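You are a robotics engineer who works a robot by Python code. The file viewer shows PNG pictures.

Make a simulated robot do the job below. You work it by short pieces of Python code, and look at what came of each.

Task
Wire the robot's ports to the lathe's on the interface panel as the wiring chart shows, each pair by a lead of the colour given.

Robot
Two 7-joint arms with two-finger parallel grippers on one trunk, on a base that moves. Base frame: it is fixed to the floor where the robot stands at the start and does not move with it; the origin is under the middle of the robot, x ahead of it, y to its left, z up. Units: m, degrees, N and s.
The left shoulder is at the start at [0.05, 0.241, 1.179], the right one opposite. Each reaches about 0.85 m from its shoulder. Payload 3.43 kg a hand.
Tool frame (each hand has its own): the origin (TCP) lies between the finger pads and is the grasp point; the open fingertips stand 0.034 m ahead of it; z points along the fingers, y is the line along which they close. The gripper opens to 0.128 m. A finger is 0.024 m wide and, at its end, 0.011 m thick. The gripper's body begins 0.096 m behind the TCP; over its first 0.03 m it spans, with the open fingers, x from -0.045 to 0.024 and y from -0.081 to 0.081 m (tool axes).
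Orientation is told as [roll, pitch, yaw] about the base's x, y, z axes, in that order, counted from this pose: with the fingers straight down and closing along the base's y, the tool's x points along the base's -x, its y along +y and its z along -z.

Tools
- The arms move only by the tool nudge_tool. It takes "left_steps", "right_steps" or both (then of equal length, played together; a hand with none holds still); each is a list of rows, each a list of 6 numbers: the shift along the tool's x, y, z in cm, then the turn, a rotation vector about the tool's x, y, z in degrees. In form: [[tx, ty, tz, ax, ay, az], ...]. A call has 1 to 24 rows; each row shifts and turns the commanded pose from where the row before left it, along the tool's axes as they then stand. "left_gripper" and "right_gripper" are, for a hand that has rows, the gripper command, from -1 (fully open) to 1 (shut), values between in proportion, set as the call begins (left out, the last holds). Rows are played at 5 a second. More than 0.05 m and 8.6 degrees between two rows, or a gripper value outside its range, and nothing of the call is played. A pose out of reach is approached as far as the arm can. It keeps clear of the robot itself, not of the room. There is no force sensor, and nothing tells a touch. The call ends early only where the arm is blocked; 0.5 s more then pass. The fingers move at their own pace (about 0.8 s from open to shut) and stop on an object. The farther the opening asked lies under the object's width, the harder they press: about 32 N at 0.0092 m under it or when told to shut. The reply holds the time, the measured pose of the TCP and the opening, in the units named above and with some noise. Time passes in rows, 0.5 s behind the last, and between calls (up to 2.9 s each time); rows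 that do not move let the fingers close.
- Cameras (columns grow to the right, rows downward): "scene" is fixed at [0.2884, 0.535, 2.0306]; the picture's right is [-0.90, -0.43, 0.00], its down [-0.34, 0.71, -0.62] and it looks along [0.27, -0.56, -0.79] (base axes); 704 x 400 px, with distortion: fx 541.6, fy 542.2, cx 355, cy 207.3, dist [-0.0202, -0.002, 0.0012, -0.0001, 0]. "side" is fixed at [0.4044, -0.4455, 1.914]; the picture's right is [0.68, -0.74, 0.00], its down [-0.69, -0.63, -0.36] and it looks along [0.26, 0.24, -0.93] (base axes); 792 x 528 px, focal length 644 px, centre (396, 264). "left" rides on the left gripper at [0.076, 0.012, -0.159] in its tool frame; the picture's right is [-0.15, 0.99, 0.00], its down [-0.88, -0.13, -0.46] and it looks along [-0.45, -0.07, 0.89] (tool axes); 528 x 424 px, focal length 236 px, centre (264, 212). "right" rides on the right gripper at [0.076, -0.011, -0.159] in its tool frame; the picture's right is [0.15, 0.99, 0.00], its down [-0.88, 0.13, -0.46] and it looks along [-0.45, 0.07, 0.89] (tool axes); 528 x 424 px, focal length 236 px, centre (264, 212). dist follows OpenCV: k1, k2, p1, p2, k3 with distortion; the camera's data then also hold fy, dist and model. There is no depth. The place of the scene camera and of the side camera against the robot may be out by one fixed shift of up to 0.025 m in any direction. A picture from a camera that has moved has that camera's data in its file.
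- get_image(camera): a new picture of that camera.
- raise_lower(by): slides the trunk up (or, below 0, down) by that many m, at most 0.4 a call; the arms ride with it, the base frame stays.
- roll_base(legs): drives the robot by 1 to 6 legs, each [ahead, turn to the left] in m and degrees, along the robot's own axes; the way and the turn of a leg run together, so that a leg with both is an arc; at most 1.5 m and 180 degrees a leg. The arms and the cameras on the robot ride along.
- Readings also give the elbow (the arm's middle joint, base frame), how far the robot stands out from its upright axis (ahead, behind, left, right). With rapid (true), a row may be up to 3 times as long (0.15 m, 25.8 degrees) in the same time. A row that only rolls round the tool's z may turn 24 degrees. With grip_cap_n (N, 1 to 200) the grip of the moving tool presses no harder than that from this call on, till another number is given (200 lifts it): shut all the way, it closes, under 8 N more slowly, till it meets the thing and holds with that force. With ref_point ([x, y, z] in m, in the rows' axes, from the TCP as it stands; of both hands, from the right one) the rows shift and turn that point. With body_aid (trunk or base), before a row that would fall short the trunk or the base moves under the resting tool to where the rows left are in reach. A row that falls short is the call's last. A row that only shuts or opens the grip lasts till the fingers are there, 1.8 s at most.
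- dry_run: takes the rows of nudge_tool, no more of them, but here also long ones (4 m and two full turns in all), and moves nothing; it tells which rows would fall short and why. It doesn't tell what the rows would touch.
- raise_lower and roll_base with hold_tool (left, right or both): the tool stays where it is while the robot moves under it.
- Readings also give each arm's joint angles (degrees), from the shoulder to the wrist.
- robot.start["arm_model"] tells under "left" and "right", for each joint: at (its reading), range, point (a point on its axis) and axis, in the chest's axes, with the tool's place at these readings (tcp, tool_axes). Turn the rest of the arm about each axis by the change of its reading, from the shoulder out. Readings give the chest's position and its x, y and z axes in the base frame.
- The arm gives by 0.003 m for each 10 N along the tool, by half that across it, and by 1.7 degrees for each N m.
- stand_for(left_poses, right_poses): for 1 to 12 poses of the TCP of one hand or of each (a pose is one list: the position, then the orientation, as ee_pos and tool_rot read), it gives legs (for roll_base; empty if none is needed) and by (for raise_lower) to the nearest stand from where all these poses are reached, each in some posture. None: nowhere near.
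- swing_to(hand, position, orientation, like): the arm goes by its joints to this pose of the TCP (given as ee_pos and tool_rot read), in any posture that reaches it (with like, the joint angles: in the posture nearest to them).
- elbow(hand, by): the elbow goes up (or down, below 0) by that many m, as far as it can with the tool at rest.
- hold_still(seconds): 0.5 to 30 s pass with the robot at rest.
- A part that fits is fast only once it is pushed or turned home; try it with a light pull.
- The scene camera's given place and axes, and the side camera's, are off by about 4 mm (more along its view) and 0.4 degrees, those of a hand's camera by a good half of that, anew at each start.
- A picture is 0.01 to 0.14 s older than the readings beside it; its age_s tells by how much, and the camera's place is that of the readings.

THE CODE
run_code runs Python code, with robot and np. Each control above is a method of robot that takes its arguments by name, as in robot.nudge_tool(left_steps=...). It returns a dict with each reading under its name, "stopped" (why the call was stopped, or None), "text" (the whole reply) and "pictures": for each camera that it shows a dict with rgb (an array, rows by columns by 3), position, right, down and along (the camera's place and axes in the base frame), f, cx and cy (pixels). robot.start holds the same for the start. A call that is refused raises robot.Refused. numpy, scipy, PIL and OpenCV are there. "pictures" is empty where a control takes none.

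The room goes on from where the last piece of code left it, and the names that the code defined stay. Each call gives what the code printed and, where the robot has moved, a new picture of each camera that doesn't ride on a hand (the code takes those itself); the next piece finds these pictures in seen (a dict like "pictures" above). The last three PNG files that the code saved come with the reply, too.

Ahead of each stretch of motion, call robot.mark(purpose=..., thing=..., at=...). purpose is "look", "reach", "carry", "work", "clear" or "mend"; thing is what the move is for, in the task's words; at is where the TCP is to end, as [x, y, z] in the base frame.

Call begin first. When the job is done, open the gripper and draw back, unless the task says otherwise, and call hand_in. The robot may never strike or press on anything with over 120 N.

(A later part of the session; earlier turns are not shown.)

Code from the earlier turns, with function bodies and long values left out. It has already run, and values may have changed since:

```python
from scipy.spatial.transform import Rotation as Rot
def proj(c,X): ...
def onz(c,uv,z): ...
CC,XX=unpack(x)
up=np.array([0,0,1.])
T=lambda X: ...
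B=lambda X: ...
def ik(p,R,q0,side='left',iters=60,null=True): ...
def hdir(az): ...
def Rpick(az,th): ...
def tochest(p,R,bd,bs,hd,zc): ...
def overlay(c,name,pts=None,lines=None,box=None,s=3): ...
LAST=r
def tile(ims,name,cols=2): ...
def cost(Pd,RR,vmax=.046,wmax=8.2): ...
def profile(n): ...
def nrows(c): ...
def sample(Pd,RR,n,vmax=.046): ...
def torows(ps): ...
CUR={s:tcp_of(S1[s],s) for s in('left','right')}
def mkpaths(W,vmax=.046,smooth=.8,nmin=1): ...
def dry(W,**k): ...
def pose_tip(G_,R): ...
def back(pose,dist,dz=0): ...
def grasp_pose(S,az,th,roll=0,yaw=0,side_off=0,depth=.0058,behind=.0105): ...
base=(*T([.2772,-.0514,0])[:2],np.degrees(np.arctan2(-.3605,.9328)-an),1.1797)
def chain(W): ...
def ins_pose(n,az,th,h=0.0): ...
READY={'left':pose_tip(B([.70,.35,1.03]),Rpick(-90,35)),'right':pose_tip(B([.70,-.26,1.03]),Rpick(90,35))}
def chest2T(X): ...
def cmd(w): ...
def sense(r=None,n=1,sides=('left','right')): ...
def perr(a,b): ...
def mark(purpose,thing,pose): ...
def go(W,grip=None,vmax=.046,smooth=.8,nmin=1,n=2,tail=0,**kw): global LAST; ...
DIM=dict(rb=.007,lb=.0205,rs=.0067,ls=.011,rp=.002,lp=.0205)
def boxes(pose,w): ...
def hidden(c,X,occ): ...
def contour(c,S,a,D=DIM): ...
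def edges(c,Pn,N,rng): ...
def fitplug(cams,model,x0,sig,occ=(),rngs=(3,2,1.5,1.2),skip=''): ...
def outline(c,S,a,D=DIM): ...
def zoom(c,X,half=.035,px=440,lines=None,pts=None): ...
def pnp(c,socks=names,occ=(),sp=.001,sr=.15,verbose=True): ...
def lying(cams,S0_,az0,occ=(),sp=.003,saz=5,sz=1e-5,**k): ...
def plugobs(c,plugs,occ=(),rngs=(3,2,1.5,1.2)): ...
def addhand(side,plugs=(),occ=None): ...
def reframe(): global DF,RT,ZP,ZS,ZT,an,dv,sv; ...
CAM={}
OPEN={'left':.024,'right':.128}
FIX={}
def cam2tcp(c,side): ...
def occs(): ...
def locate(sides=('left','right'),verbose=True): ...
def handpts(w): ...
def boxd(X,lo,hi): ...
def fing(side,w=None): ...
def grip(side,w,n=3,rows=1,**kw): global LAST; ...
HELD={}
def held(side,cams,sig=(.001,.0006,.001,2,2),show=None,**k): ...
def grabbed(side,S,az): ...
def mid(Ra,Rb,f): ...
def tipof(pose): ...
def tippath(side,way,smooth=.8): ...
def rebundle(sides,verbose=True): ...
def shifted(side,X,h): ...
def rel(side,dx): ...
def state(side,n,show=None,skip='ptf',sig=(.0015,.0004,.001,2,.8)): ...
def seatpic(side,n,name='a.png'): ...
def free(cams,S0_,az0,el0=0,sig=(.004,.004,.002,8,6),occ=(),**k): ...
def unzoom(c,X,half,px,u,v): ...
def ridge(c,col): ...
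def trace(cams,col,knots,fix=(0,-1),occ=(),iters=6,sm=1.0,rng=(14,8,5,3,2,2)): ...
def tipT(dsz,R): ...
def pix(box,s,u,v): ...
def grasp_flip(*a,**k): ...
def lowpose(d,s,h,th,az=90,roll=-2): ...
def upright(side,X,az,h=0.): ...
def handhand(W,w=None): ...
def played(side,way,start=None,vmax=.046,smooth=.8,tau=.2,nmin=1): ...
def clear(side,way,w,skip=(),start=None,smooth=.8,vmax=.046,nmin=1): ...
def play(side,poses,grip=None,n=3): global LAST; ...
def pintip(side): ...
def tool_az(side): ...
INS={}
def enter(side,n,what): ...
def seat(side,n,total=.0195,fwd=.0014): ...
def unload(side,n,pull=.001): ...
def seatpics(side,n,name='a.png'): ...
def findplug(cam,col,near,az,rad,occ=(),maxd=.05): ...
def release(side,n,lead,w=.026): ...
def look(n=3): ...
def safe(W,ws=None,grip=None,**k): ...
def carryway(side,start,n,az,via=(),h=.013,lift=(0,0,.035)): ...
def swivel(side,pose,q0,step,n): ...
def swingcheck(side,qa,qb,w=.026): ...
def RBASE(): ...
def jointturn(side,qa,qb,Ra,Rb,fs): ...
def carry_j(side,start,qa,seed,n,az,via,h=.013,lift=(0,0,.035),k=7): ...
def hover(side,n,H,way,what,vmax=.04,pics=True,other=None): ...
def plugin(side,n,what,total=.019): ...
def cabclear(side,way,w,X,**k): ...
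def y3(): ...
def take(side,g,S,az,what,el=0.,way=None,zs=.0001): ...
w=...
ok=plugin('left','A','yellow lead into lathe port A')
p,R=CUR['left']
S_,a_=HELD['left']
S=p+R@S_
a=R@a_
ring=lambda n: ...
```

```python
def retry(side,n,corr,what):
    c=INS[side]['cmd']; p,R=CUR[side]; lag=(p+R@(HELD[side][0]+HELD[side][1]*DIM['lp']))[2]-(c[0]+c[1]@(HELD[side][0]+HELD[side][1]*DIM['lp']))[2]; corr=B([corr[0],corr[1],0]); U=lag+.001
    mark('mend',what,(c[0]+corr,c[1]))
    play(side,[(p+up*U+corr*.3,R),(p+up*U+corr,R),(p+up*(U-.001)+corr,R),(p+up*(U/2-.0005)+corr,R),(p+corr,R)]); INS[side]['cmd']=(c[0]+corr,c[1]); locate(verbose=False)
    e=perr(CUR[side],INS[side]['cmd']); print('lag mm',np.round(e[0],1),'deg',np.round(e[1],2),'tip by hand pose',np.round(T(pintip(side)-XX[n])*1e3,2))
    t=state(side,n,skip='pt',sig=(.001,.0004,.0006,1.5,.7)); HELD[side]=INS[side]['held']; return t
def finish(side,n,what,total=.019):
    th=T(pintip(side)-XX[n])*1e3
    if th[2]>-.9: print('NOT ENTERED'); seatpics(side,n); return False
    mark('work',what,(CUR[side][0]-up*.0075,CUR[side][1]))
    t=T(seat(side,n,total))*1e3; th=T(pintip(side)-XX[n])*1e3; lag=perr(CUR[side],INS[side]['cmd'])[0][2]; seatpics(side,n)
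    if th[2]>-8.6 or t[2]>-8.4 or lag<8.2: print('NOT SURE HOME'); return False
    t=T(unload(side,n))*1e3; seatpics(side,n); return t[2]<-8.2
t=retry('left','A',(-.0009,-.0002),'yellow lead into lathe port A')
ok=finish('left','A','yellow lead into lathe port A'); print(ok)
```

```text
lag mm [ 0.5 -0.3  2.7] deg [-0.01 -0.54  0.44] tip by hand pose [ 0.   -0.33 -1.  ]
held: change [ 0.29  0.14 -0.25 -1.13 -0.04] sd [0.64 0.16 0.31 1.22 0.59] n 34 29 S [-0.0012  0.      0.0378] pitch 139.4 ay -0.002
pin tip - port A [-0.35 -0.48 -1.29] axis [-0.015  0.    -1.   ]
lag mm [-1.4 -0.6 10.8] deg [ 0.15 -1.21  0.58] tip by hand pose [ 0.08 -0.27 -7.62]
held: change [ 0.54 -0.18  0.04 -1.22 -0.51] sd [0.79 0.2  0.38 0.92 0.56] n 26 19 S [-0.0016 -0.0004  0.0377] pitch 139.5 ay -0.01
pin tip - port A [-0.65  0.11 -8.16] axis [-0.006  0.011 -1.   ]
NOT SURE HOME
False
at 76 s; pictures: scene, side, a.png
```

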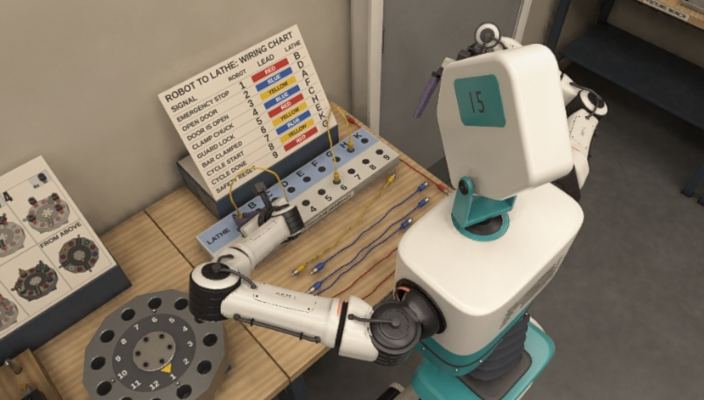

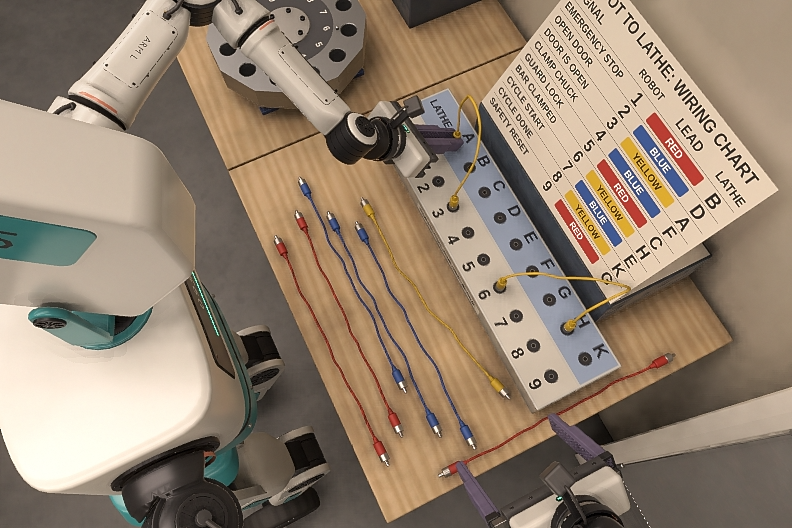

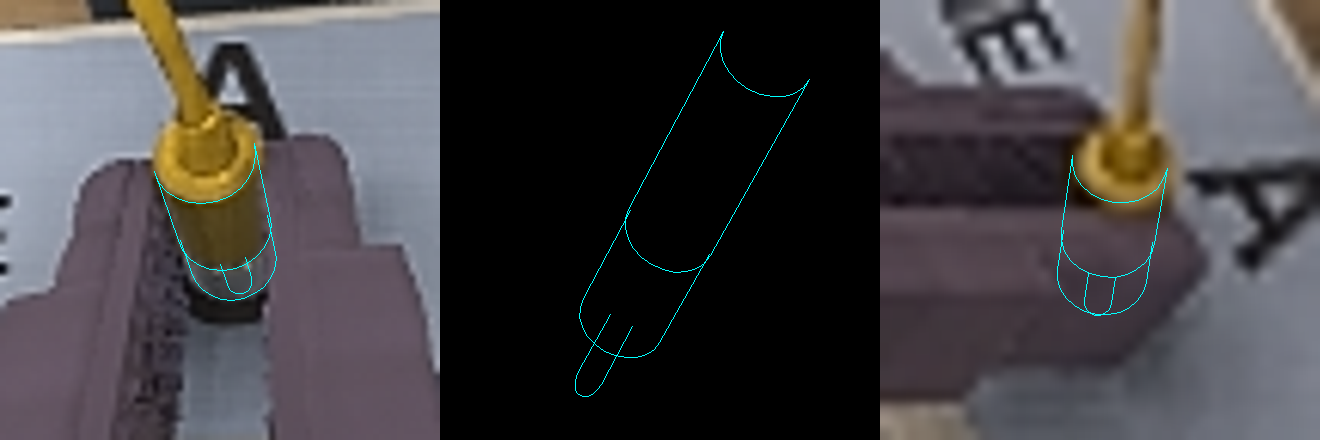

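```python
def depth(n,cams,h0=0.):
    out=[]
    for k in cams:
        c=CAM[k]; uv=proj(c,XX[n])[0]; h,w=c['rgb'].shape[:2]
        if not(10<uv[0]<w-10 and 10<uv[1]<h-10): continue
        md=lambda x:(XX[n]+up*(DIM['ls']+x[0])+B([x[1],x[2],0]),-up)
        x,o=fitplug([c],md,[h0,0,0],[.003,.0002,.0002],occs(),rngs=(2,1.5,1.2),skip='pt')
        out.append((k,round(x[0]*1e3,2),round(o['sd'][0]*1e3,2),o['n'],o['inl']))
    print('gap under sleeve',n,out); return out
look(5); depth('A',['left','side','scene'],.0008)
for n in '36H': depth(n,['right','side','scene'])
tile([zoom(CAM['side'],XX[n]+up*.02,.022,440,lines=outline(CAM['side'],XX[n]+up*DIM['ls'],-up)) for n in 'A36']+[zoom(CAM['scene'],XX[n]+up*.02,.025,440,lines=outline(CAM['scene'],XX[n]+up*DIM['ls'],-up)) for n in 'A36'],'a.png',3)
```

```text
gap under sleeve A [('left', np.float64(0.29), np.float64(0.49), 19, 16), ('side', np.float64(0.95), np.float64(1.31), 11, 8), ('scene', np.float64(-1.57), np.float64(1.57), 8, 7)]
gap under sleeve 3 [('side', np.float64(1.63), np.float64(0.76), 35, 31), ('scene', np.float64(0.0), np.float64(3.0), 0, 0)]
gap under sleeve 6 [('right', np.float64(1.11), np.float64(0.34), 35, 25), ('side', np.float64(1.04), np.float64(1.01), 35, 32), ('scene', np.float64(3.76), np.float64(0.67), 32, 27)]
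gap under sleeve H [('right', np.float64(2.23), np.float64(0.4), 35, 24), ('side', np.float64(2.86), np.float64(0.78), 34, 32), ('scene', np.float64(3.47), np.float64(0.59), 33, 30)]
at 76 s; pictures: a.png
```

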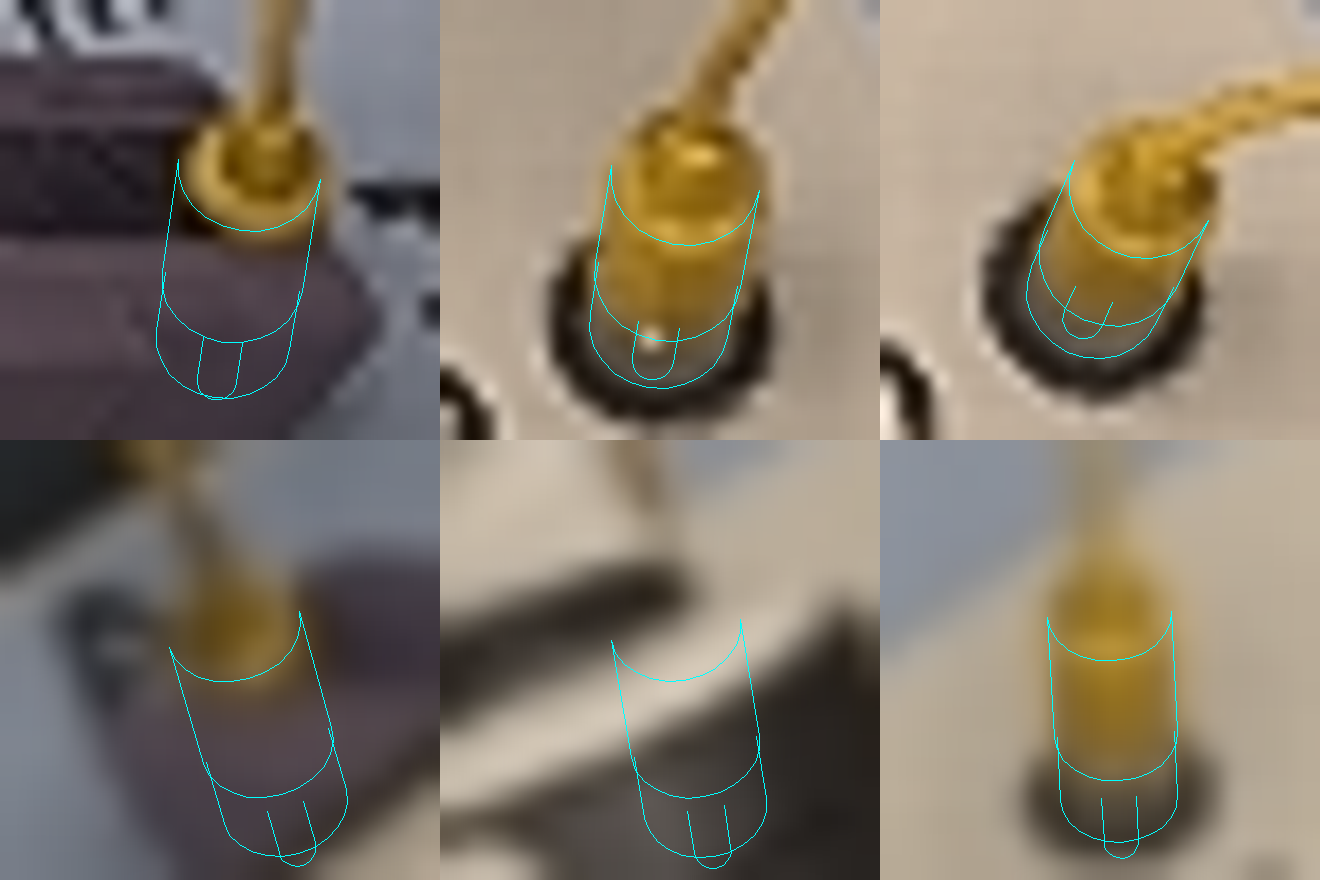

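```python
t=unload('left','A'); depth('A',['left'])
S,a,x=y3(); Y3R=S.copy(); azR=x[3]
g=grasp_pose(Y3R,azR,45,yaw=-4); pre=back(g,.025,.035); Ra=CUR['left'][1]; qa=np.array(LAST['left_joint angles'])
qb=ik(*tochest(*pre,*base),[81,4,-93,70,-72,44,-36],'left',null=False)[0]; print(np.round(qb))
Rs=jointturn('left',qa,qb,Ra,pre[1],[.15,.35,.55,.75,.92])
way=[back(CUR['left'],.055,.005)]+[tipT(p,R) for p,R in zip([[.80,.235,.985],[.745,.15,.99],[.73,.05,.98],[.735,-.05,.955],[.75,-.12,.925]],Rs)]+[pre]
for p in way: print(T(tipof(p)),T(p[1][:,2]))
OPEN['left']=.026; FIX['A']='Y2'; hk=HELD.pop('left'); print(safe({'left':way})); dry({'left':way+[g]}); HELD['left']=hk
```

```text
after pull: lag mm [ 0.7 -0.1 -1.1] deg [-0.11 -0.22  0.42]
held: change [ 0.17 -0.02 -0.06 -0.64 -0.44] sd [0.64 0.17 0.34 0.86 0.54] n 27 24 S [-0.0018 -0.0005  0.0378] pitch 140.2 ay -0.017
pin tip - port A [-1.12  0.38 -8.29] axis [-0.035  0.013 -0.999]
gap under sleeve A [('left', np.float64(0.83), np.float64(0.53), 18, 17)]
blob [ 0.7646 -0.1641  0.8462] 0.007
plug [  0.7678  -0.1769   0.8462 -77.7089  -0.0746] n 44 38 sd [0.0002 0.0002 0.0001 1.0237 0.4958]
blob [0.7117 0.2118 0.8462] 0.003
plug [ 0.7117  0.2241  0.8462 90.1725 -0.0404] n 44 41 sd [0.0002 0.0003 0.0001 0.8659 0.4944]
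[  86.    6. -101.   80.  -82.   34.  -14.]
[0.8627 0.2462 0.9412] [ 0.7429  0.0648 -0.6662]
[0.8   0.235 0.985] [ 0.6596 -0.0244 -0.7513]
[0.745 0.15  0.99 ] [ 0.5331 -0.1677 -0.8293]
[0.73 0.05 0.98] [ 0.3954 -0.3307 -0.8569]
[ 0.735 -0.05   0.955] [ 0.2566 -0.5006 -0.8268]
[ 0.75  -0.12   0.925] [ 0.1476 -0.6392 -0.7547]
[ 0.7642 -0.1572  0.9012] [ 0.102  -0.6997 -0.7071]
clear mm {'panel': (7.0, 0.0, 'finger'), 'plugA': (5.6, 1.0, 'finger')}
hand to hand 148
rows 15 every row is in reach
True
rows 16 every row is in reach
at 77 s; pictures: scene, side
```

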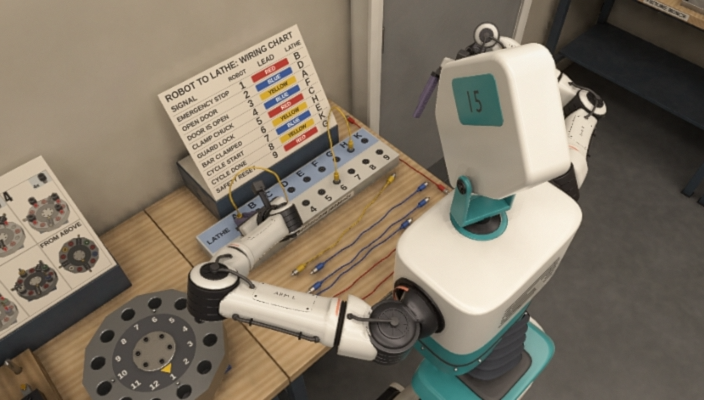

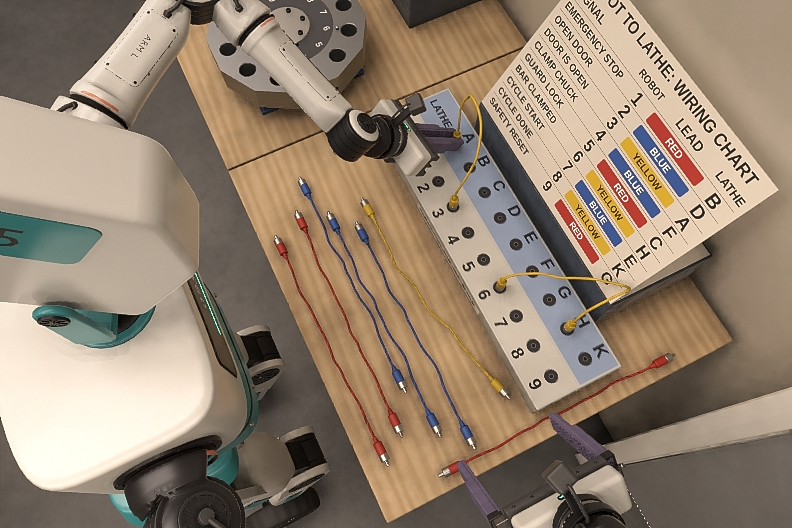

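```python
release('left','A','Y2',w=.025); way[0]=back(CUR['left'],.055,.005)
mark('reach','yellow lead',g); r=go({'left':way},n=4); locate(); look(); print('vis err',perr(CUR['left'],pre))
S,a,x=free([CAM['left']],Y3R,azR,sig=(.003,.003,.0001,5,.5),occ=occs())
overlay(CAM['left'],'a.png',None,outline(CAM['left'],S,a),(40,60,440,300),3.4)
def depth(n,cams,h0=0.):
    out=[]
    for k in cams:
        c=CAM[k]; uv=proj(c,XX[n])[0]; h,w=c['rgb'].shape[:2]
        if not(10<uv[0]<w-10 and 10<uv[1]<h-10) or (XX[n]-c['position'])@c['along']<.05: continue
        md=lambda x:(XX[n]+up*(DIM['ls']+x[0])+B([x[1],x[2],0]),-up)
        x,o=fitplug([c],md,[h0,0,0],[.003,.0002,.0002],occs(),rngs=(2,1.5,1.2),skip='ptrf')
        out.append((k,round(float(x[0])*1e3,2),round(float(o['sd'][0])*1e3,2),o['n'],o['inl']))
    print('gap under sleeve',n,out); return out
for n in '6H': depth(n,['left','right'])
tile([zoom(CAM[k],XX[n]+up*.015,.028,440,lines=outline(CAM[k],XX[n]+up*DIM['ls'],-up) if i else None) for n in 'H6' for k,i in(('left',0),('left',1),('right',1))],'b.png',3)
```

```text
t 77.9 open 0.0246 None
left rows 15 t 81.3 err mm [-0.5  1.1 -1.1] deg [ 0.12  0.37 -0.31] open 0.0246 q [  86.    6. -101.   79.  -80.   34.  -15.]
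["left joints allow a turn about the tool's z of: [150.0, -270.0]"]
pnp 89GK shift [ 1.51  0.5  -0.08] [-0.04 -0.03  0.04] rms 0.37
pnp 5789EFGK shift [ 0.22 -0.38  0.95] [ 0.12 -0.05 -0.03] rms 0.28
vis err (array([ 1.1349,  1.5614, -1.1749]), array([ 0.0876,  0.3363, -0.2708]))
plug [  0.7679  -0.1773   0.8462 -76.2423  -0.0528] n 43 37 sd [0.0001 0.0002 0.0001 0.5774 0.4886]
gap under sleeve 6 [('left', 0.0, 3.0, 0, 0), ('right', 1.61, 0.34, 25, 17)]
gap under sleeve H [('left', 0.34, 0.29, 27, 23), ('right', 1.83, 0.38, 27, 21)]
at 81 s; pictures: scene, side, a.png, b.png
```

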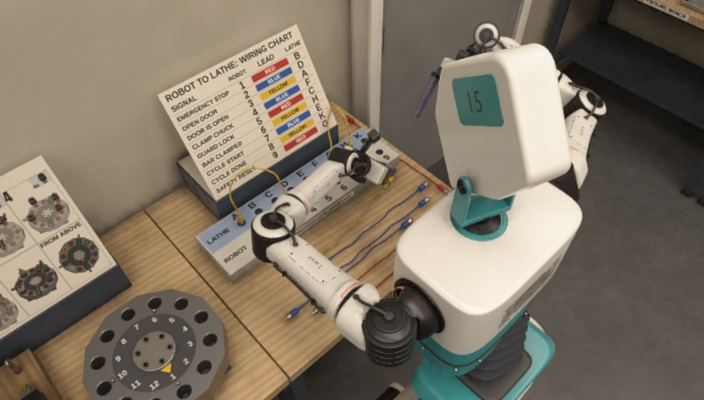

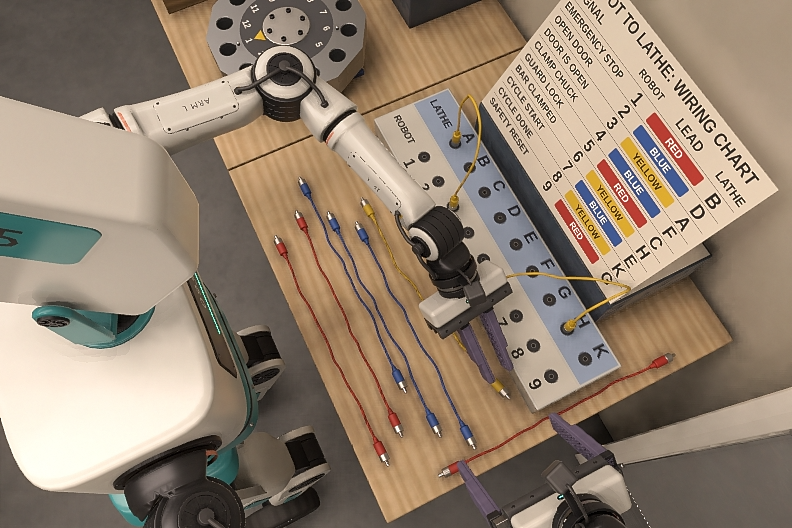

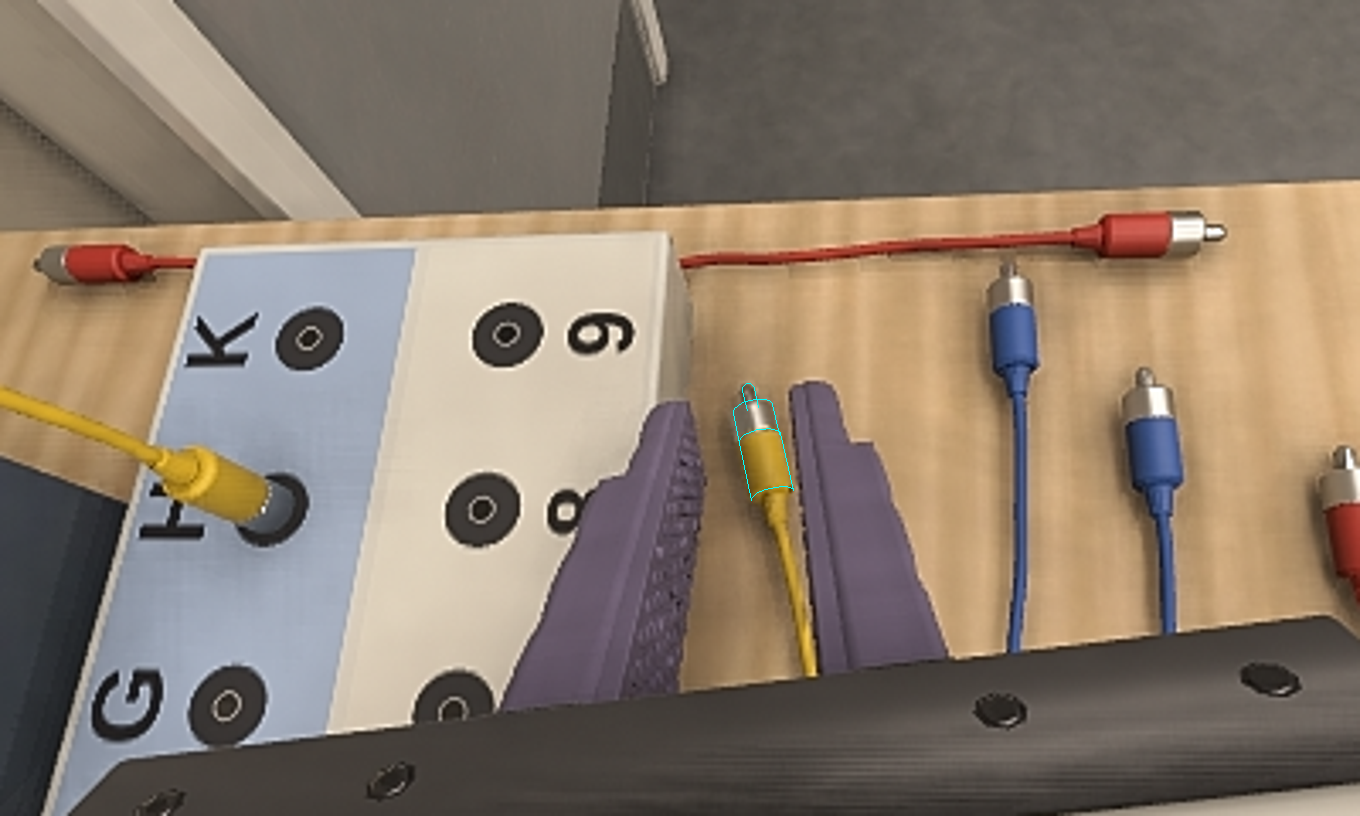

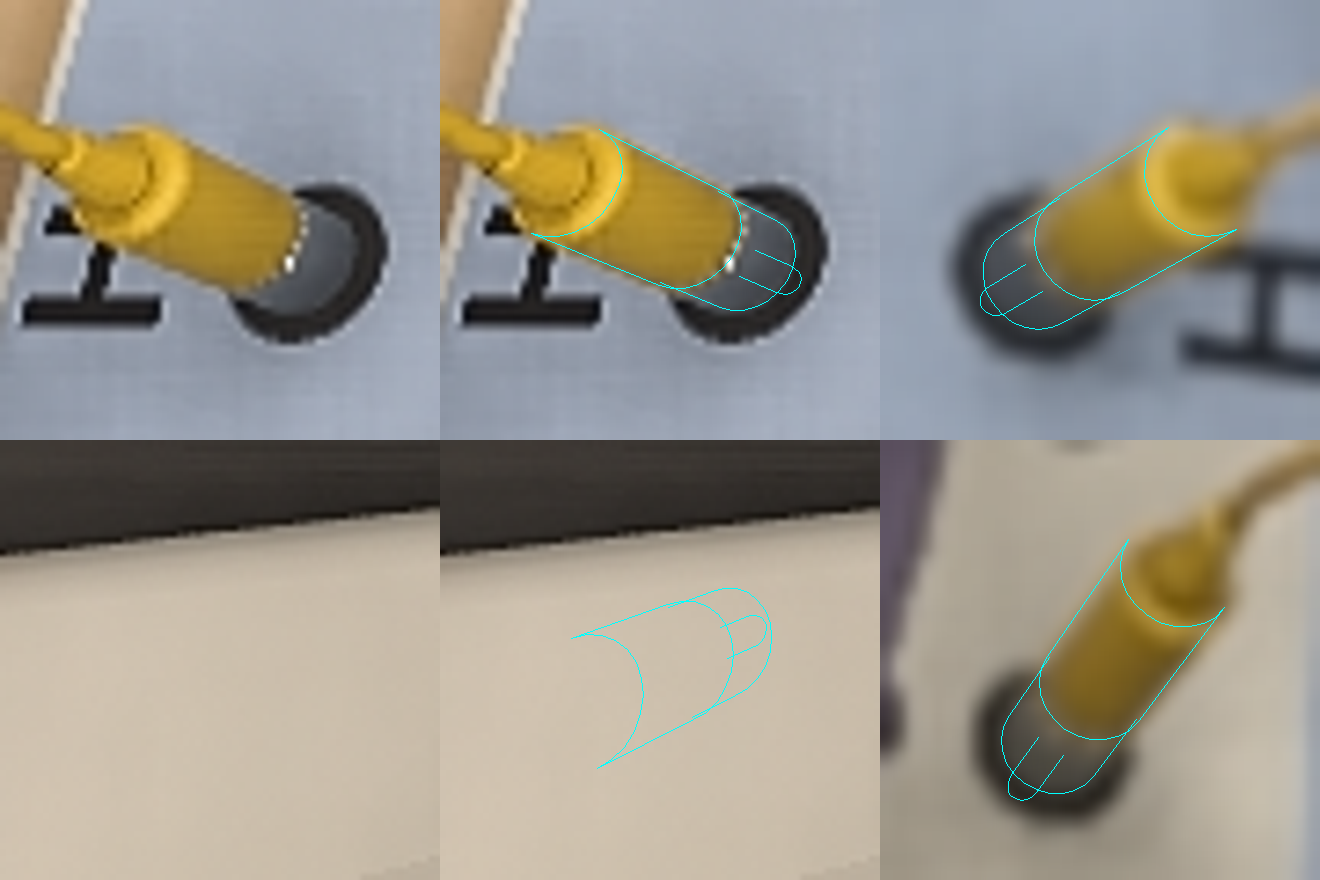

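```python
Y3R=S.copy(); azR=x[3]; g=grasp_pose(Y3R,azR,45,yaw=-6,side_off=-.0025,depth=.0055)
o=clear('left',[back(g,.012,.022),g],OPEN['left'],vmax=.014,smooth=.1)
if o['panel'][0]>.002 and take('left',g,Y3R,azR,'yellow lead',way=[back(g,.012,.022)]):
    w=carry_j('left',CUR['left'],np.array(LAST['left_joint angles']),[100,-5,-115,82,-128,50,-95],'8',-25,[[.765,-.17,.925],[.80,-.15,.945]],lift=(-.004,0,.035))
    for p in w: print(T(tipof(p)),T(p[1][:,2]),T(p[1]@HELD['left'][1]))
    hover('left','8',w[-1],w,'yellow lead to robot port 8')
```

```text
clear mm {'table': (1.1, 9.0, 'finger'), 'panel': (5.9, 9.0, 'finger'), 'plug6': (12.3, 4.0, 'body')}
left rows 5 t 82.6 err mm [0.7 1.  0.1] deg [ 0.15 -0.42  0.35] open 0.0246 q [  80.    1. -104.   73.  -83.   30.  -17.]
["left joints allow a turn about the tool's z of: [150.0, -280.0]"]
vis err [0.8 1.4 0.4] [ 0.14 -0.4   0.33] 3
plug [  0.7681  -0.1771   0.8462 -77.4277  -0.0384] n 44 42 sd [0.0001 0.0002 0.0001 0.4707 0.2984]
plug in tool [ 0.0005 -0.0025  0.0388] depth mm 5.1
t 83.4 open 0.0133 None
held: change [ 0.22  0.01 -0.01 -0.09  0.16] sd [0.23 0.18 0.39 0.62 0.39] n 26 23 S [0.0007 0.     0.039 ] pitch 45.1 ay 0.003
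target joints [ 100.  -11. -113.   80. -125.   54.  -94.] 0.0
[ 0.761  -0.1737  0.8842] [ 0.1075 -0.6897 -0.7161] [ 0.1067 -0.9942 -0.0152]
[ 0.7629 -0.1719  0.9038] [ 0.1461 -0.6194 -0.7714] [-0.1198 -0.9809 -0.1529]
[ 0.7648 -0.1701  0.9234] [ 0.2091 -0.5464 -0.811 ] [-0.2897 -0.8921 -0.3467]
[ 0.7791 -0.1619  0.9331] [ 0.293  -0.4751 -0.8297] [-0.3747 -0.7355 -0.5645]
[ 0.7945 -0.1531  0.9419] [ 0.3924 -0.4095 -0.8236] [-0.3605 -0.528  -0.769 ]
[ 0.811  -0.1438  0.9466] [ 0.501  -0.3532 -0.7901] [-0.249  -0.2931 -0.9231]
[ 0.8281 -0.1341  0.9491] [ 0.6115 -0.3092 -0.7283] [-0.0581 -0.0572 -0.9967]
[ 0.8389 -0.1391  0.9211] [ 0.6391 -0.3002 -0.7081] [ 0.  0. -1.]
clear mm {'table': (1.5, 0.0, 'finger'), 'panel': (10.6, 0.0, 'finger'), 'plug6': (13.8, 0.0, 'body')}
hand to hand 67
rows 19 every row is in reach
left rows 19 t 87.6 err mm [-1.5 -2.5  0.7] deg [-0.25 -0.03  0.07] open 0.0138 q [ 105.  -14. -119.   80. -121.   49.  -89.]
["left joints allow a turn about the tool's z of: [40.0, -300.0]"]
pnp 5789EG shift [-1.53  1.12 -1.53] [ 0.09 -0.02  0.04] rms 0.41
pnp 9DEFGK shift [-0.04 -0.36  0.95] [ 0.11 -0.08 -0.03] rms 0.23
vis err [-2.9 -1.2 -0.9]
held: change [-0.11 -0.04 -0.18 -0.13 -0.28] sd [0.16 0.19 0.21 0.91 0.52] n 54 49 S [ 0.0007 -0.0001  0.0388] pitch 45.2 ay -0.002
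tip [-3.   -1.4  12.28] axis [ 0.001 -0.008 -1.   ]
at 88 s; pictures: scene, side, a.png, b.png
```

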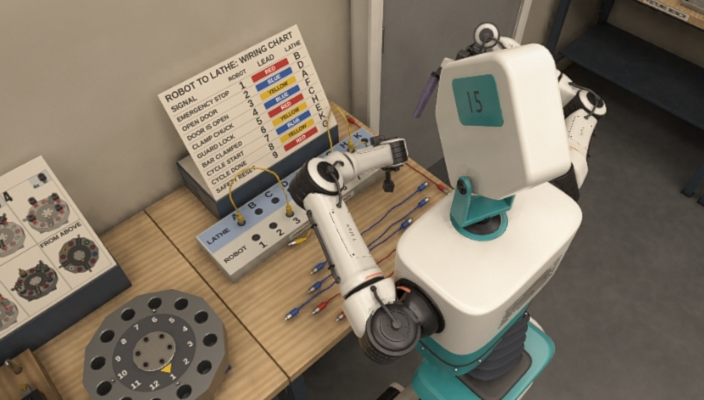

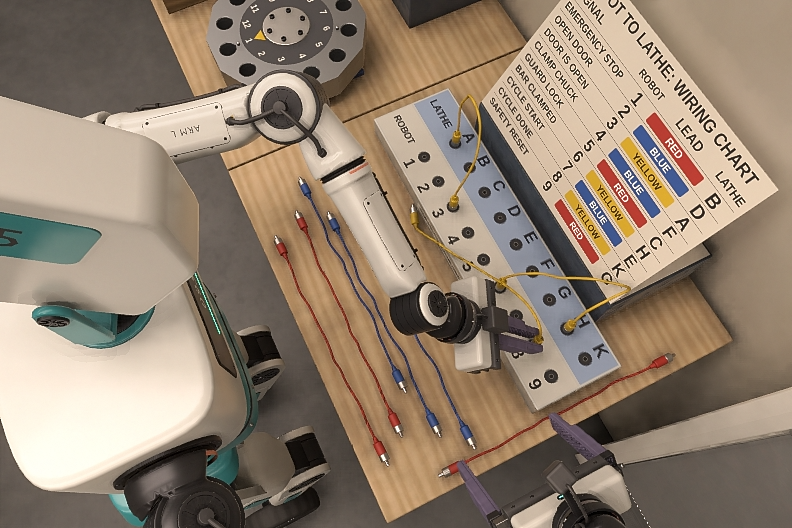

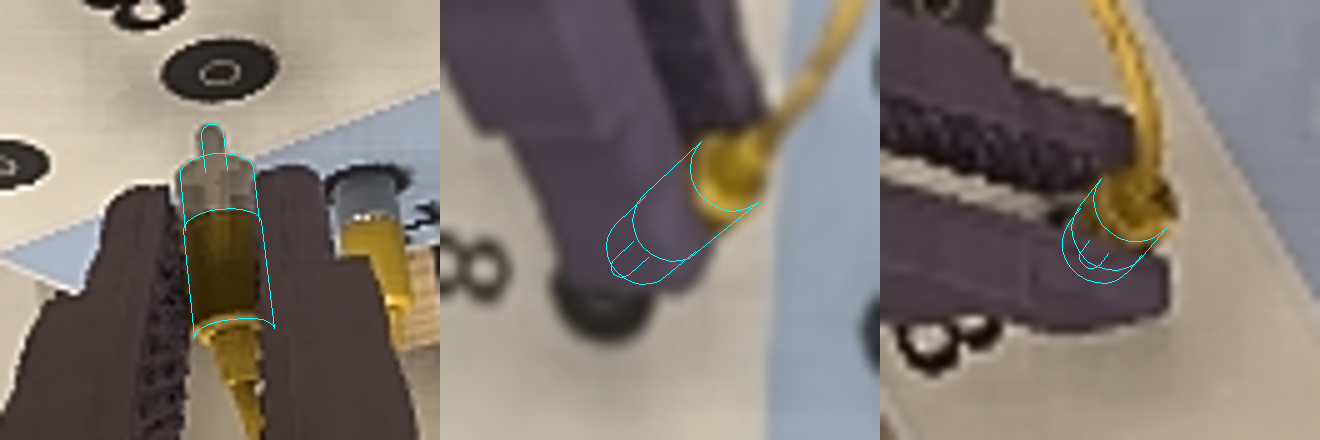

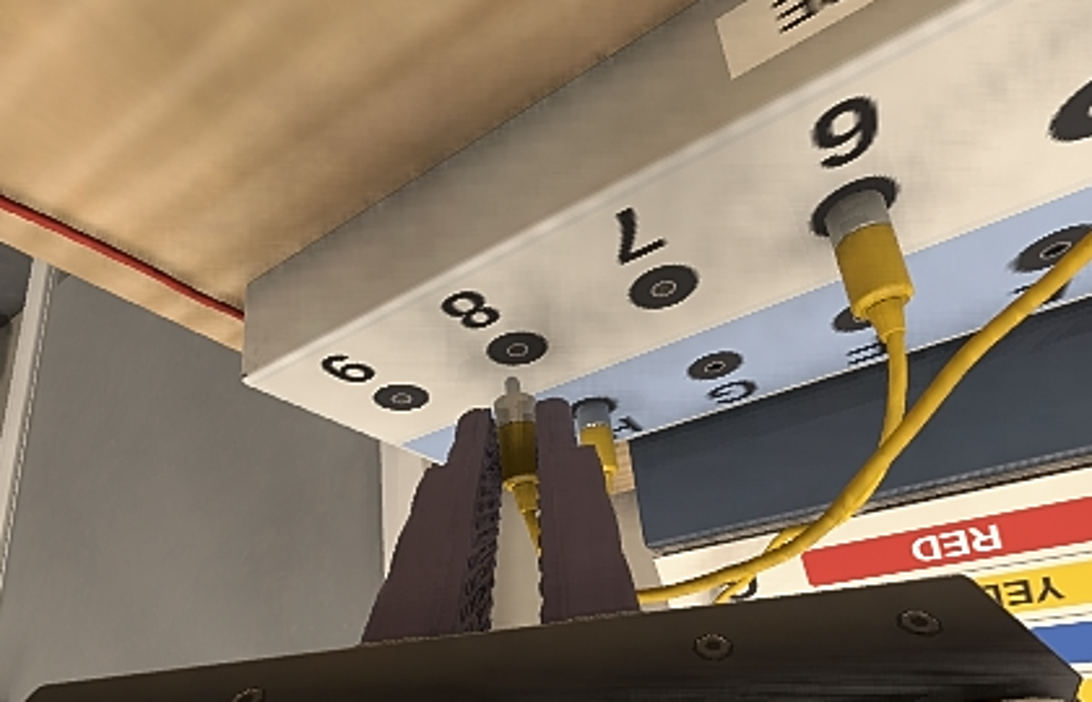

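```python
Sg=onz(CAM['side'],(414,212),ZP); print(T(Sg))
S2,a2,x2=free([CAM['side'],CAM['scene']],findplug('side','y',Sg,65,2.7),65,sig=(.003,.003,.002,10,6))
tile([zoom(CAM[k],S2,.08,660,lines=outline(CAM[k],S2,a2)+[[B([DF,.0,ZT]),B([DF,.36,ZT])]]) for k in('side','scene')],'a.png')
```

```text
[0.7846 0.1741 0.8462]
blob [0.7777 0.1634 0.8462] 0.013
plug [ 0.782   0.1713  0.8474 69.3865 -2.5082] n 88 72 sd [0.0002 0.0003 0.0005 0.8505 2.2132]
at 88 s; pictures: a.png
```

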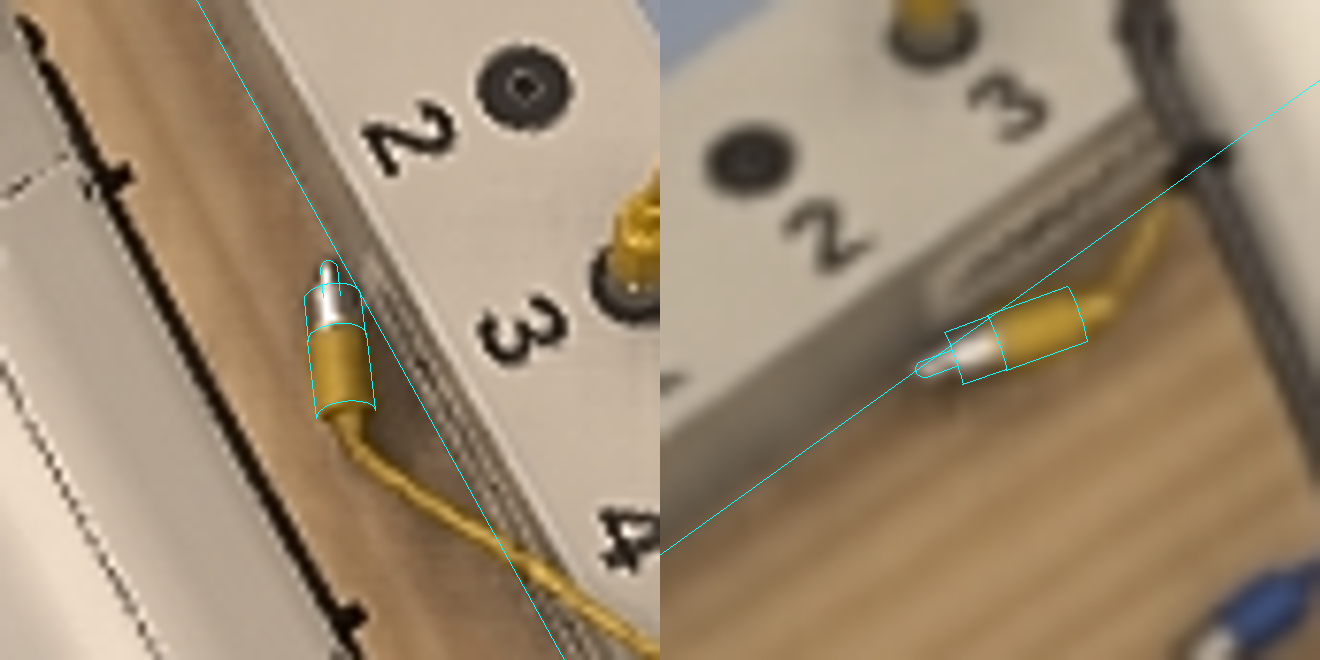

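```python
def plugin(side,n,what,total=.019):
    t=T(enter(side,n,what))*1e3; th=T(pintip(side)-XX[n])*1e3; lag=perr(CUR[side],INS[side]['cmd'])[0][2]
    if lag>3.0 or np.hypot(*t[:2])>1.6: print('NOT ENTERED'); seatpics(side,n); return False
    t=T(seat(side,n,total))*1e3; th=T(pintip(side)-XX[n])*1e3; lag=perr(CUR[side],INS[side]['cmd'])[0][2]; seatpics(side,n); gap=depth(n,[side])[0][1]
    if th[2]>-8.5 or lag<8.0: print('NOT SURE HOME'); return False
    t=T(unload(side,n))*1e3; seatpics(side,n); return depth(n,[side])[0][1]<gap+.6
ok=plugin('left','8','yellow lead into robot port 8'); print(ok); depth('6',['left']); depth('H',['left'])
look(4); S2,a2,x2=free([CAM['side'],CAM['scene']],S2,x2[3],sig=(.003,.003,.002,10,6))
tile([zoom(CAM[k],S2,.08,660,lines=outline(CAM[k],S2,a2)+[[B([DF,.0,ZT]),B([DF,.36,ZT])]]) for k in('side','scene')],'b.png')
```

```text
lag mm [0.2 0.6 1.8] deg [-0.16 -0.17  0.01] tip by hand pose [ 0.32  0.42 -2.07]
held: change [ 0.02 -0.27 -0.38  1.75 -0.18] sd [0.19 0.22 0.22 1.14 0.64] n 47 45 S [ 0.0012 -0.0004  0.0384] pitch 43.5 ay -0.005
pin tip - port 8 [-1.03  0.64 -2.08] axis [-0.025 -0.001 -1.   ]
lag mm [-1.4  1.1  9.1] deg [-0.42 -0.7  -0.01] tip by hand pose [ 0.41  0.15 -9.52]
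held: change [-0.14  0.12 -0.29  0.41  0.11] sd [0.18 0.13 0.19 0.86 0.5 ] n 48 45 S [0.0009 0.0001 0.0385] pitch 44.8 ay -0.0
pin tip - port 8 [ 0.03  0.54 -9.39] axis [ 0.007 -0.011 -1.   ]
gap under sleeve 8 [('left', -0.1, 0.18, 12, 10)]
after pull: lag mm [ 0.5  0.2 -0.8] deg [ 0.01  0.28 -0.14]
held: change [0.15 0.05 0.09 0.56 0.05] sd [0.2  0.13 0.19 0.89 0.5 ] n 48 47 S [0.001  0.0001 0.0386] pitch 44.2 ay 0.001
pin tip - port 8 [-0.27  0.71 -9.5 ] axis [-0.018  0.002 -1.   ]
gap under sleeve 8 [('left', 0.16, 0.18, 12, 7)]
True
gap under sleeve 6 [('left', 0.35, 0.16, 26, 17)]
gap under sleeve H [('left', 0.04, 0.38, 12, 12)]
plug [ 0.7819  0.1712  0.8476 69.8138 -4.0978] n 88 71 sd [0.0002 0.0003 0.0005 0.8838 2.2344]
at 91 s; pictures: scene, side, a.png, b.png
```

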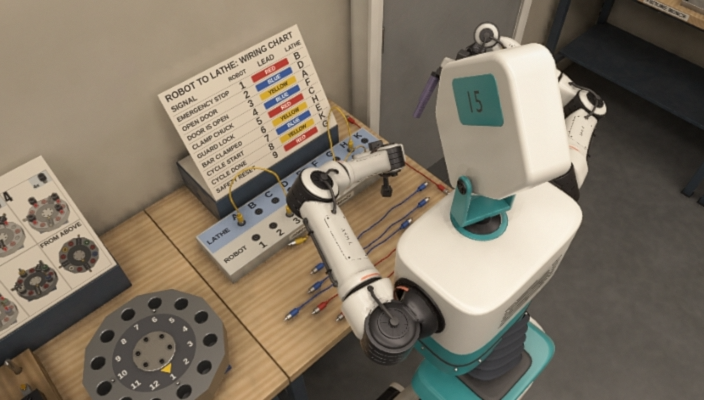

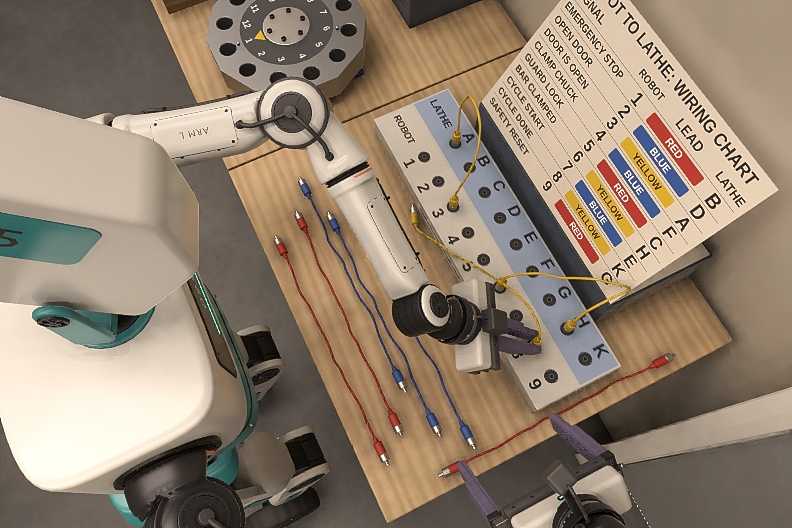

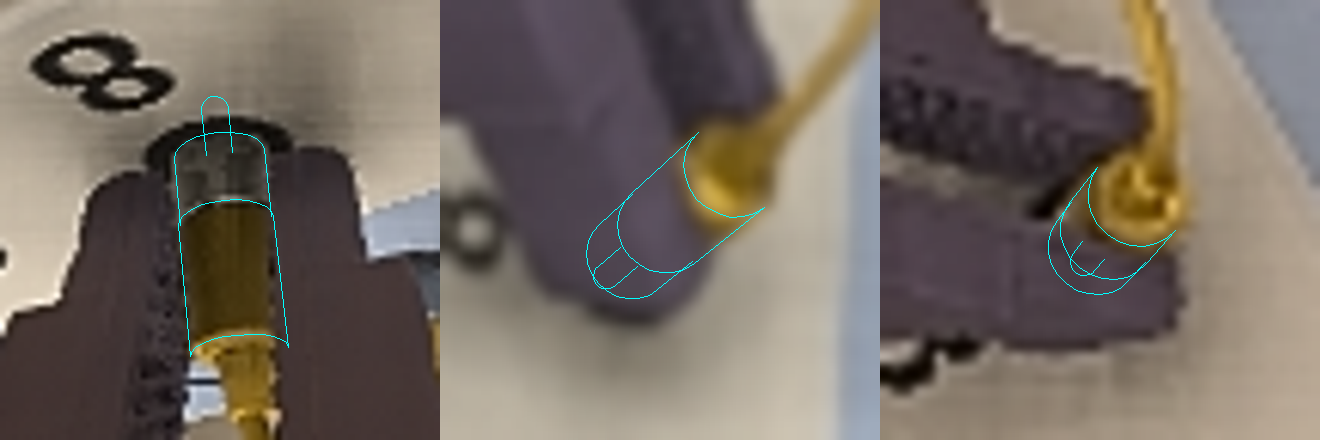

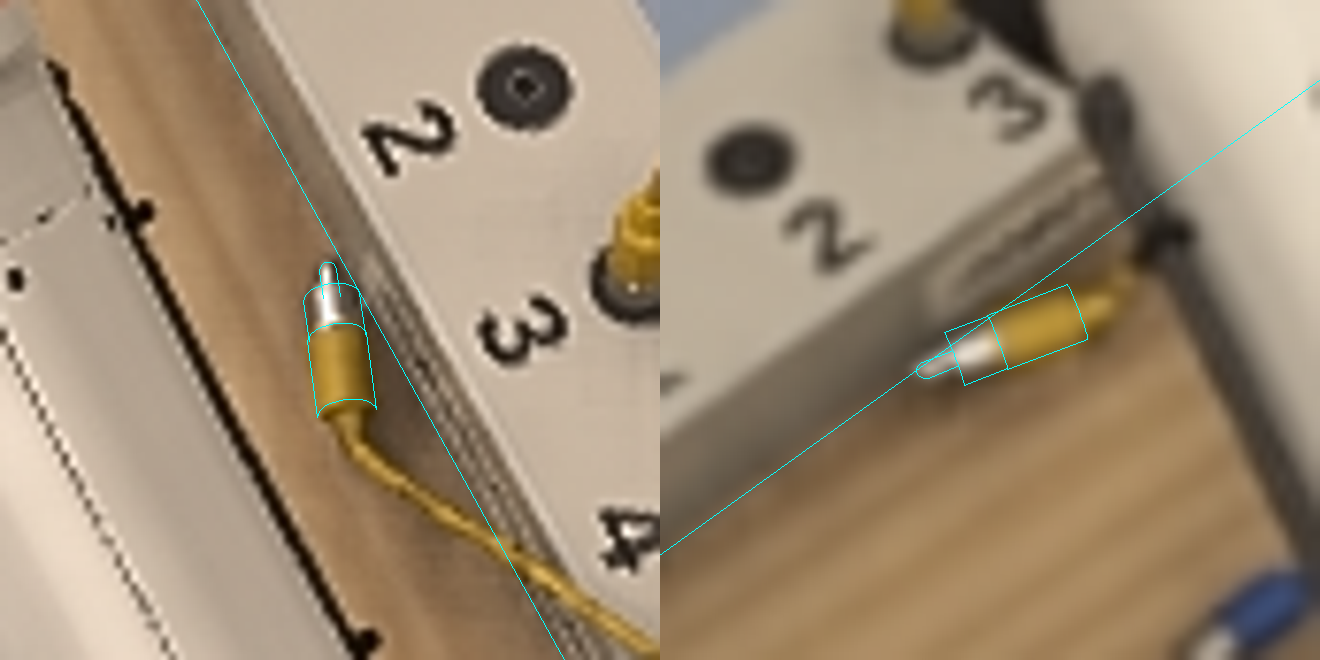

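```python
Y3L=S2.copy(); aL=a2.copy(); t8=T(XX['8']); tp=T(Y3L-aL*.031)
X=trace([CAM[k] for k in('left','right','side','scene')],'y',[t8+[0,0,.042],t8+[0,.012,.075],[.83,-.08,.968],[.82,-.03,.95],[.805,.03,.91],[.79,.085,.875],tp],occ=occs(),sm=.6); print(X[::5],X[-1])
def lowp(d,s,h,th,az=90,roll=0):
    R=Rot.from_rotvec(hdir(az)*np.radians(roll)).as_matrix()@Rpick(az,th)
    return (B([d,s,ZT+h])-R@np.array([-.0115,0,.034]),R)
td=lowp(.7665,.137,.0015,45,83); preR=back(td,.02,.04)
release('left','8','Y3',w=.025)
READY['left']=tipT([.68,.33,1.01],Rpick(-90,40))
def turnway(side,goal,seed,pts,first=None,fs=None):
    qa=np.array(LAST[side+'_joint angles']); qb,e,m=ik(*tochest(*goal,*base),seed,side,null=False); print(side,'target joints',np.round(qb),round(e,4))
    fs=fs or list(np.linspace(0,1,len(pts)+2)[1:-1])
    return ([first] if first else [])+[tipT(p,R) for p,R in zip(pts,jointturn(side,qa,qb,CUR[side][1],goal[1],fs))]+[goal]
wl=turnway('left',READY['left'],[75,70,-65,100,-62,80,-60],[[.745,-.06,.975],[.70,.07,1.0],[.685,.2,1.01]],back(CUR['left'],.055,.003),[.12,.38,.68])
wr=[tipT([.70,-.235,1.025],mid(CUR['right'][1],td[1],.2)),tipT([.72,-.03,1.0],mid(CUR['right'][1],td[1],.6)),tipT([.752,.085,.935],td[1]),preR]
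OPEN['right']=.025; W={'left':wl,'right':wr}; print(safe(W)); cabclear('right',wr+[td],.025,X)
```

```text
length 0.361 seen [17, 7, 59, 1]
[[ 0.8416 -0.1398  0.9254]
 [ 0.842  -0.1326  0.9514]
 [ 0.8403 -0.1174  0.9701]
 [ 0.8371 -0.0958  0.9778]
 [ 0.8328 -0.0689  0.9711]
 [ 0.8272 -0.04    0.9546]
 [ 0.8195 -0.013   0.9391]
 [ 0.8104  0.0098  0.9291]
 [ 0.8022  0.029   0.9204]
 [ 0.7973  0.0454  0.9088]
 [ 0.7955  0.0604  0.8933]
 [ 0.7944  0.0762  0.8767]
 [ 0.7912  0.0948  0.862 ]
 [ 0.7832  0.1184  0.8522]] [0.7715 0.1423 0.8499]
t 92.0 open 0.0245 None
left target joints [ 73.  80. -64. 103. -54.  84. -67.] 0.0
clear mm {'panel': (7.7, 0.0, 'finger'), 'plug8': (2.9, 1.0, 'finger')}
clear mm {'panel': (12.5, 15.0, 'finger')}
hand to hand 65
rows 19 every row is in reach
True
cable clear [184 167 151 137 125 115 107 100  95  89  82  70  56  44  38  33  26  17   2 -12]
at 92 s; pictures: scene, side
```

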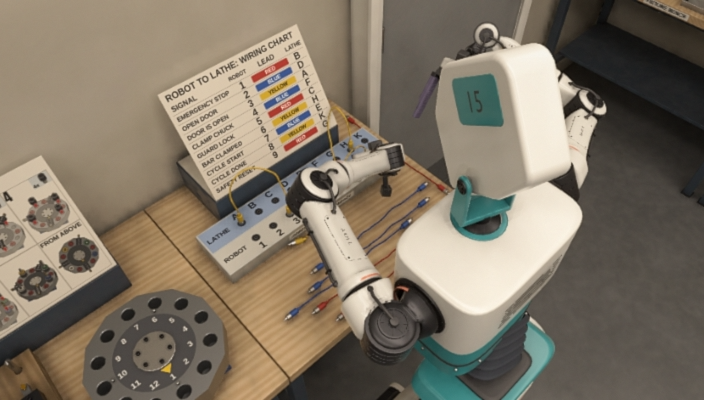

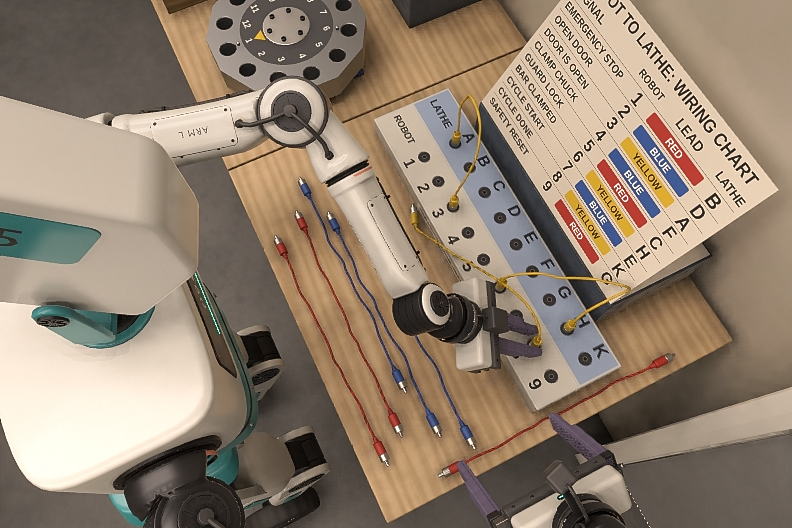

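```python
td=lowp(.7665,.137,.0015,37,82); preR=back(td,.02,.04)
READY['left']=tipT([.68,.29,1.0],Rpick(-90,40))
wl=turnway('left',READY['left'],[75,60,-65,100,-62,70,-60],[[.745,-.06,.975],[.70,.06,1.0],[.685,.18,1.005]],back(CUR['left'],.055,.003),[.12,.38,.68])
wr=[tipT([.70,-.245,1.028],mid(CUR['right'][1],td[1],.2)),tipT([.72,-.04,1.0],mid(CUR['right'][1],td[1],.6)),tipT([.752,.09,.94],td[1]),preR]
W={'left':wl,'right':wr}; cabclear('right',wr+[td],.025,X)
if safe(W):
    mark('reach','yellow lead',td); r=go(W,{'right':.025},n=4); OPEN['right']=r['right_opening']; locate(); look(); print('vis err',perr(CUR['right'],preR))
    S2,a2,x2=free([CAM['right'],CAM['left']],Y3L,69,-3,sig=(.003,.003,.001,6,3),occ=occs())
    X=trace([CAM[k] for k in('left','right','side','scene')],'y',np.r_[X[[0,10,20,30,40,50,60]],[T(S2-a2*.031)]],occ=occs(),sm=.4); print(X[45::3])
    tile([overlay(CAM['right'],None,None,outline(CAM['right'],S2,a2)+fing('right')+[B(X[35:])],(180,120,360,280),3.7),zoom(CAM['left'],S2,.09,660,lines=outline(CAM['left'],S2,a2)+[B(X[35:])])],'a.png')
```

```text
left target joints [ 72.  77. -65. 107. -57.  79. -61.] 0.0
cable clear [184 167 151 136 124 114 106  99  94  88  80  68  56  46  42  42  41  32  13   1]
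clear mm {'panel': (7.7, 0.0, 'finger'), 'plug8': (2.9, 1.0, 'finger')}
clear mm {'panel': (14.2, 15.0, 'finger')}
hand to hand 65
rows 19 every row is in reach
left rows 19 t 96.2 err mm [ 1.3 -1.8 -0.8] deg [-0.02  0.17  0.05] open 0.0245 q [ 97.  78. -93. 107. -52.  74. -64.]
right rows 19 t 96.2 err mm [-0.6 -0.7 -1.2] deg [ 0.12  0.28 -0.09] open 0.0243 q [  62.   20.  -63.   93. -104.   71.  -20.]
["left joints allow a turn about the tool's z of: [110.0, -240.0]", "right joints allow a turn about the tool's z of: [220.0, -150.0]"]
pnp 1245BCDEFG shift [0.53 0.49 0.2 ] [-0.1  -0.05 -0.05] rms 0.33
pnp 124BCD shift [ 0.56 -0.98  1.5 ] [ 0.01 -0.    0.02] rms 0.34
vis err (array([-0.0807, -1.6656,  0.3281]), array([ 0.1305,  0.2769, -0.0696]))
plug [ 0.7822  0.1713  0.846  70.1942 -5.6842] n 87 74 sd [0.0002 0.0002 0.0004 0.6977 1.3025]
length 0.361 seen [13, 11, 32, 7]
[[0.7988 0.0406 0.912 ]
 [0.7961 0.0498 0.9044]
 [0.793  0.0624 0.8939]
 [0.7892 0.0789 0.8808]
 [0.7851 0.0972 0.8671]
 [0.781  0.1151 0.8548]
 [0.7775 0.1301 0.8463]
 [0.7749 0.1401 0.8437]
 [0.7736 0.1428 0.8491]]
at 96 s; pictures: scene, side, a.png
```

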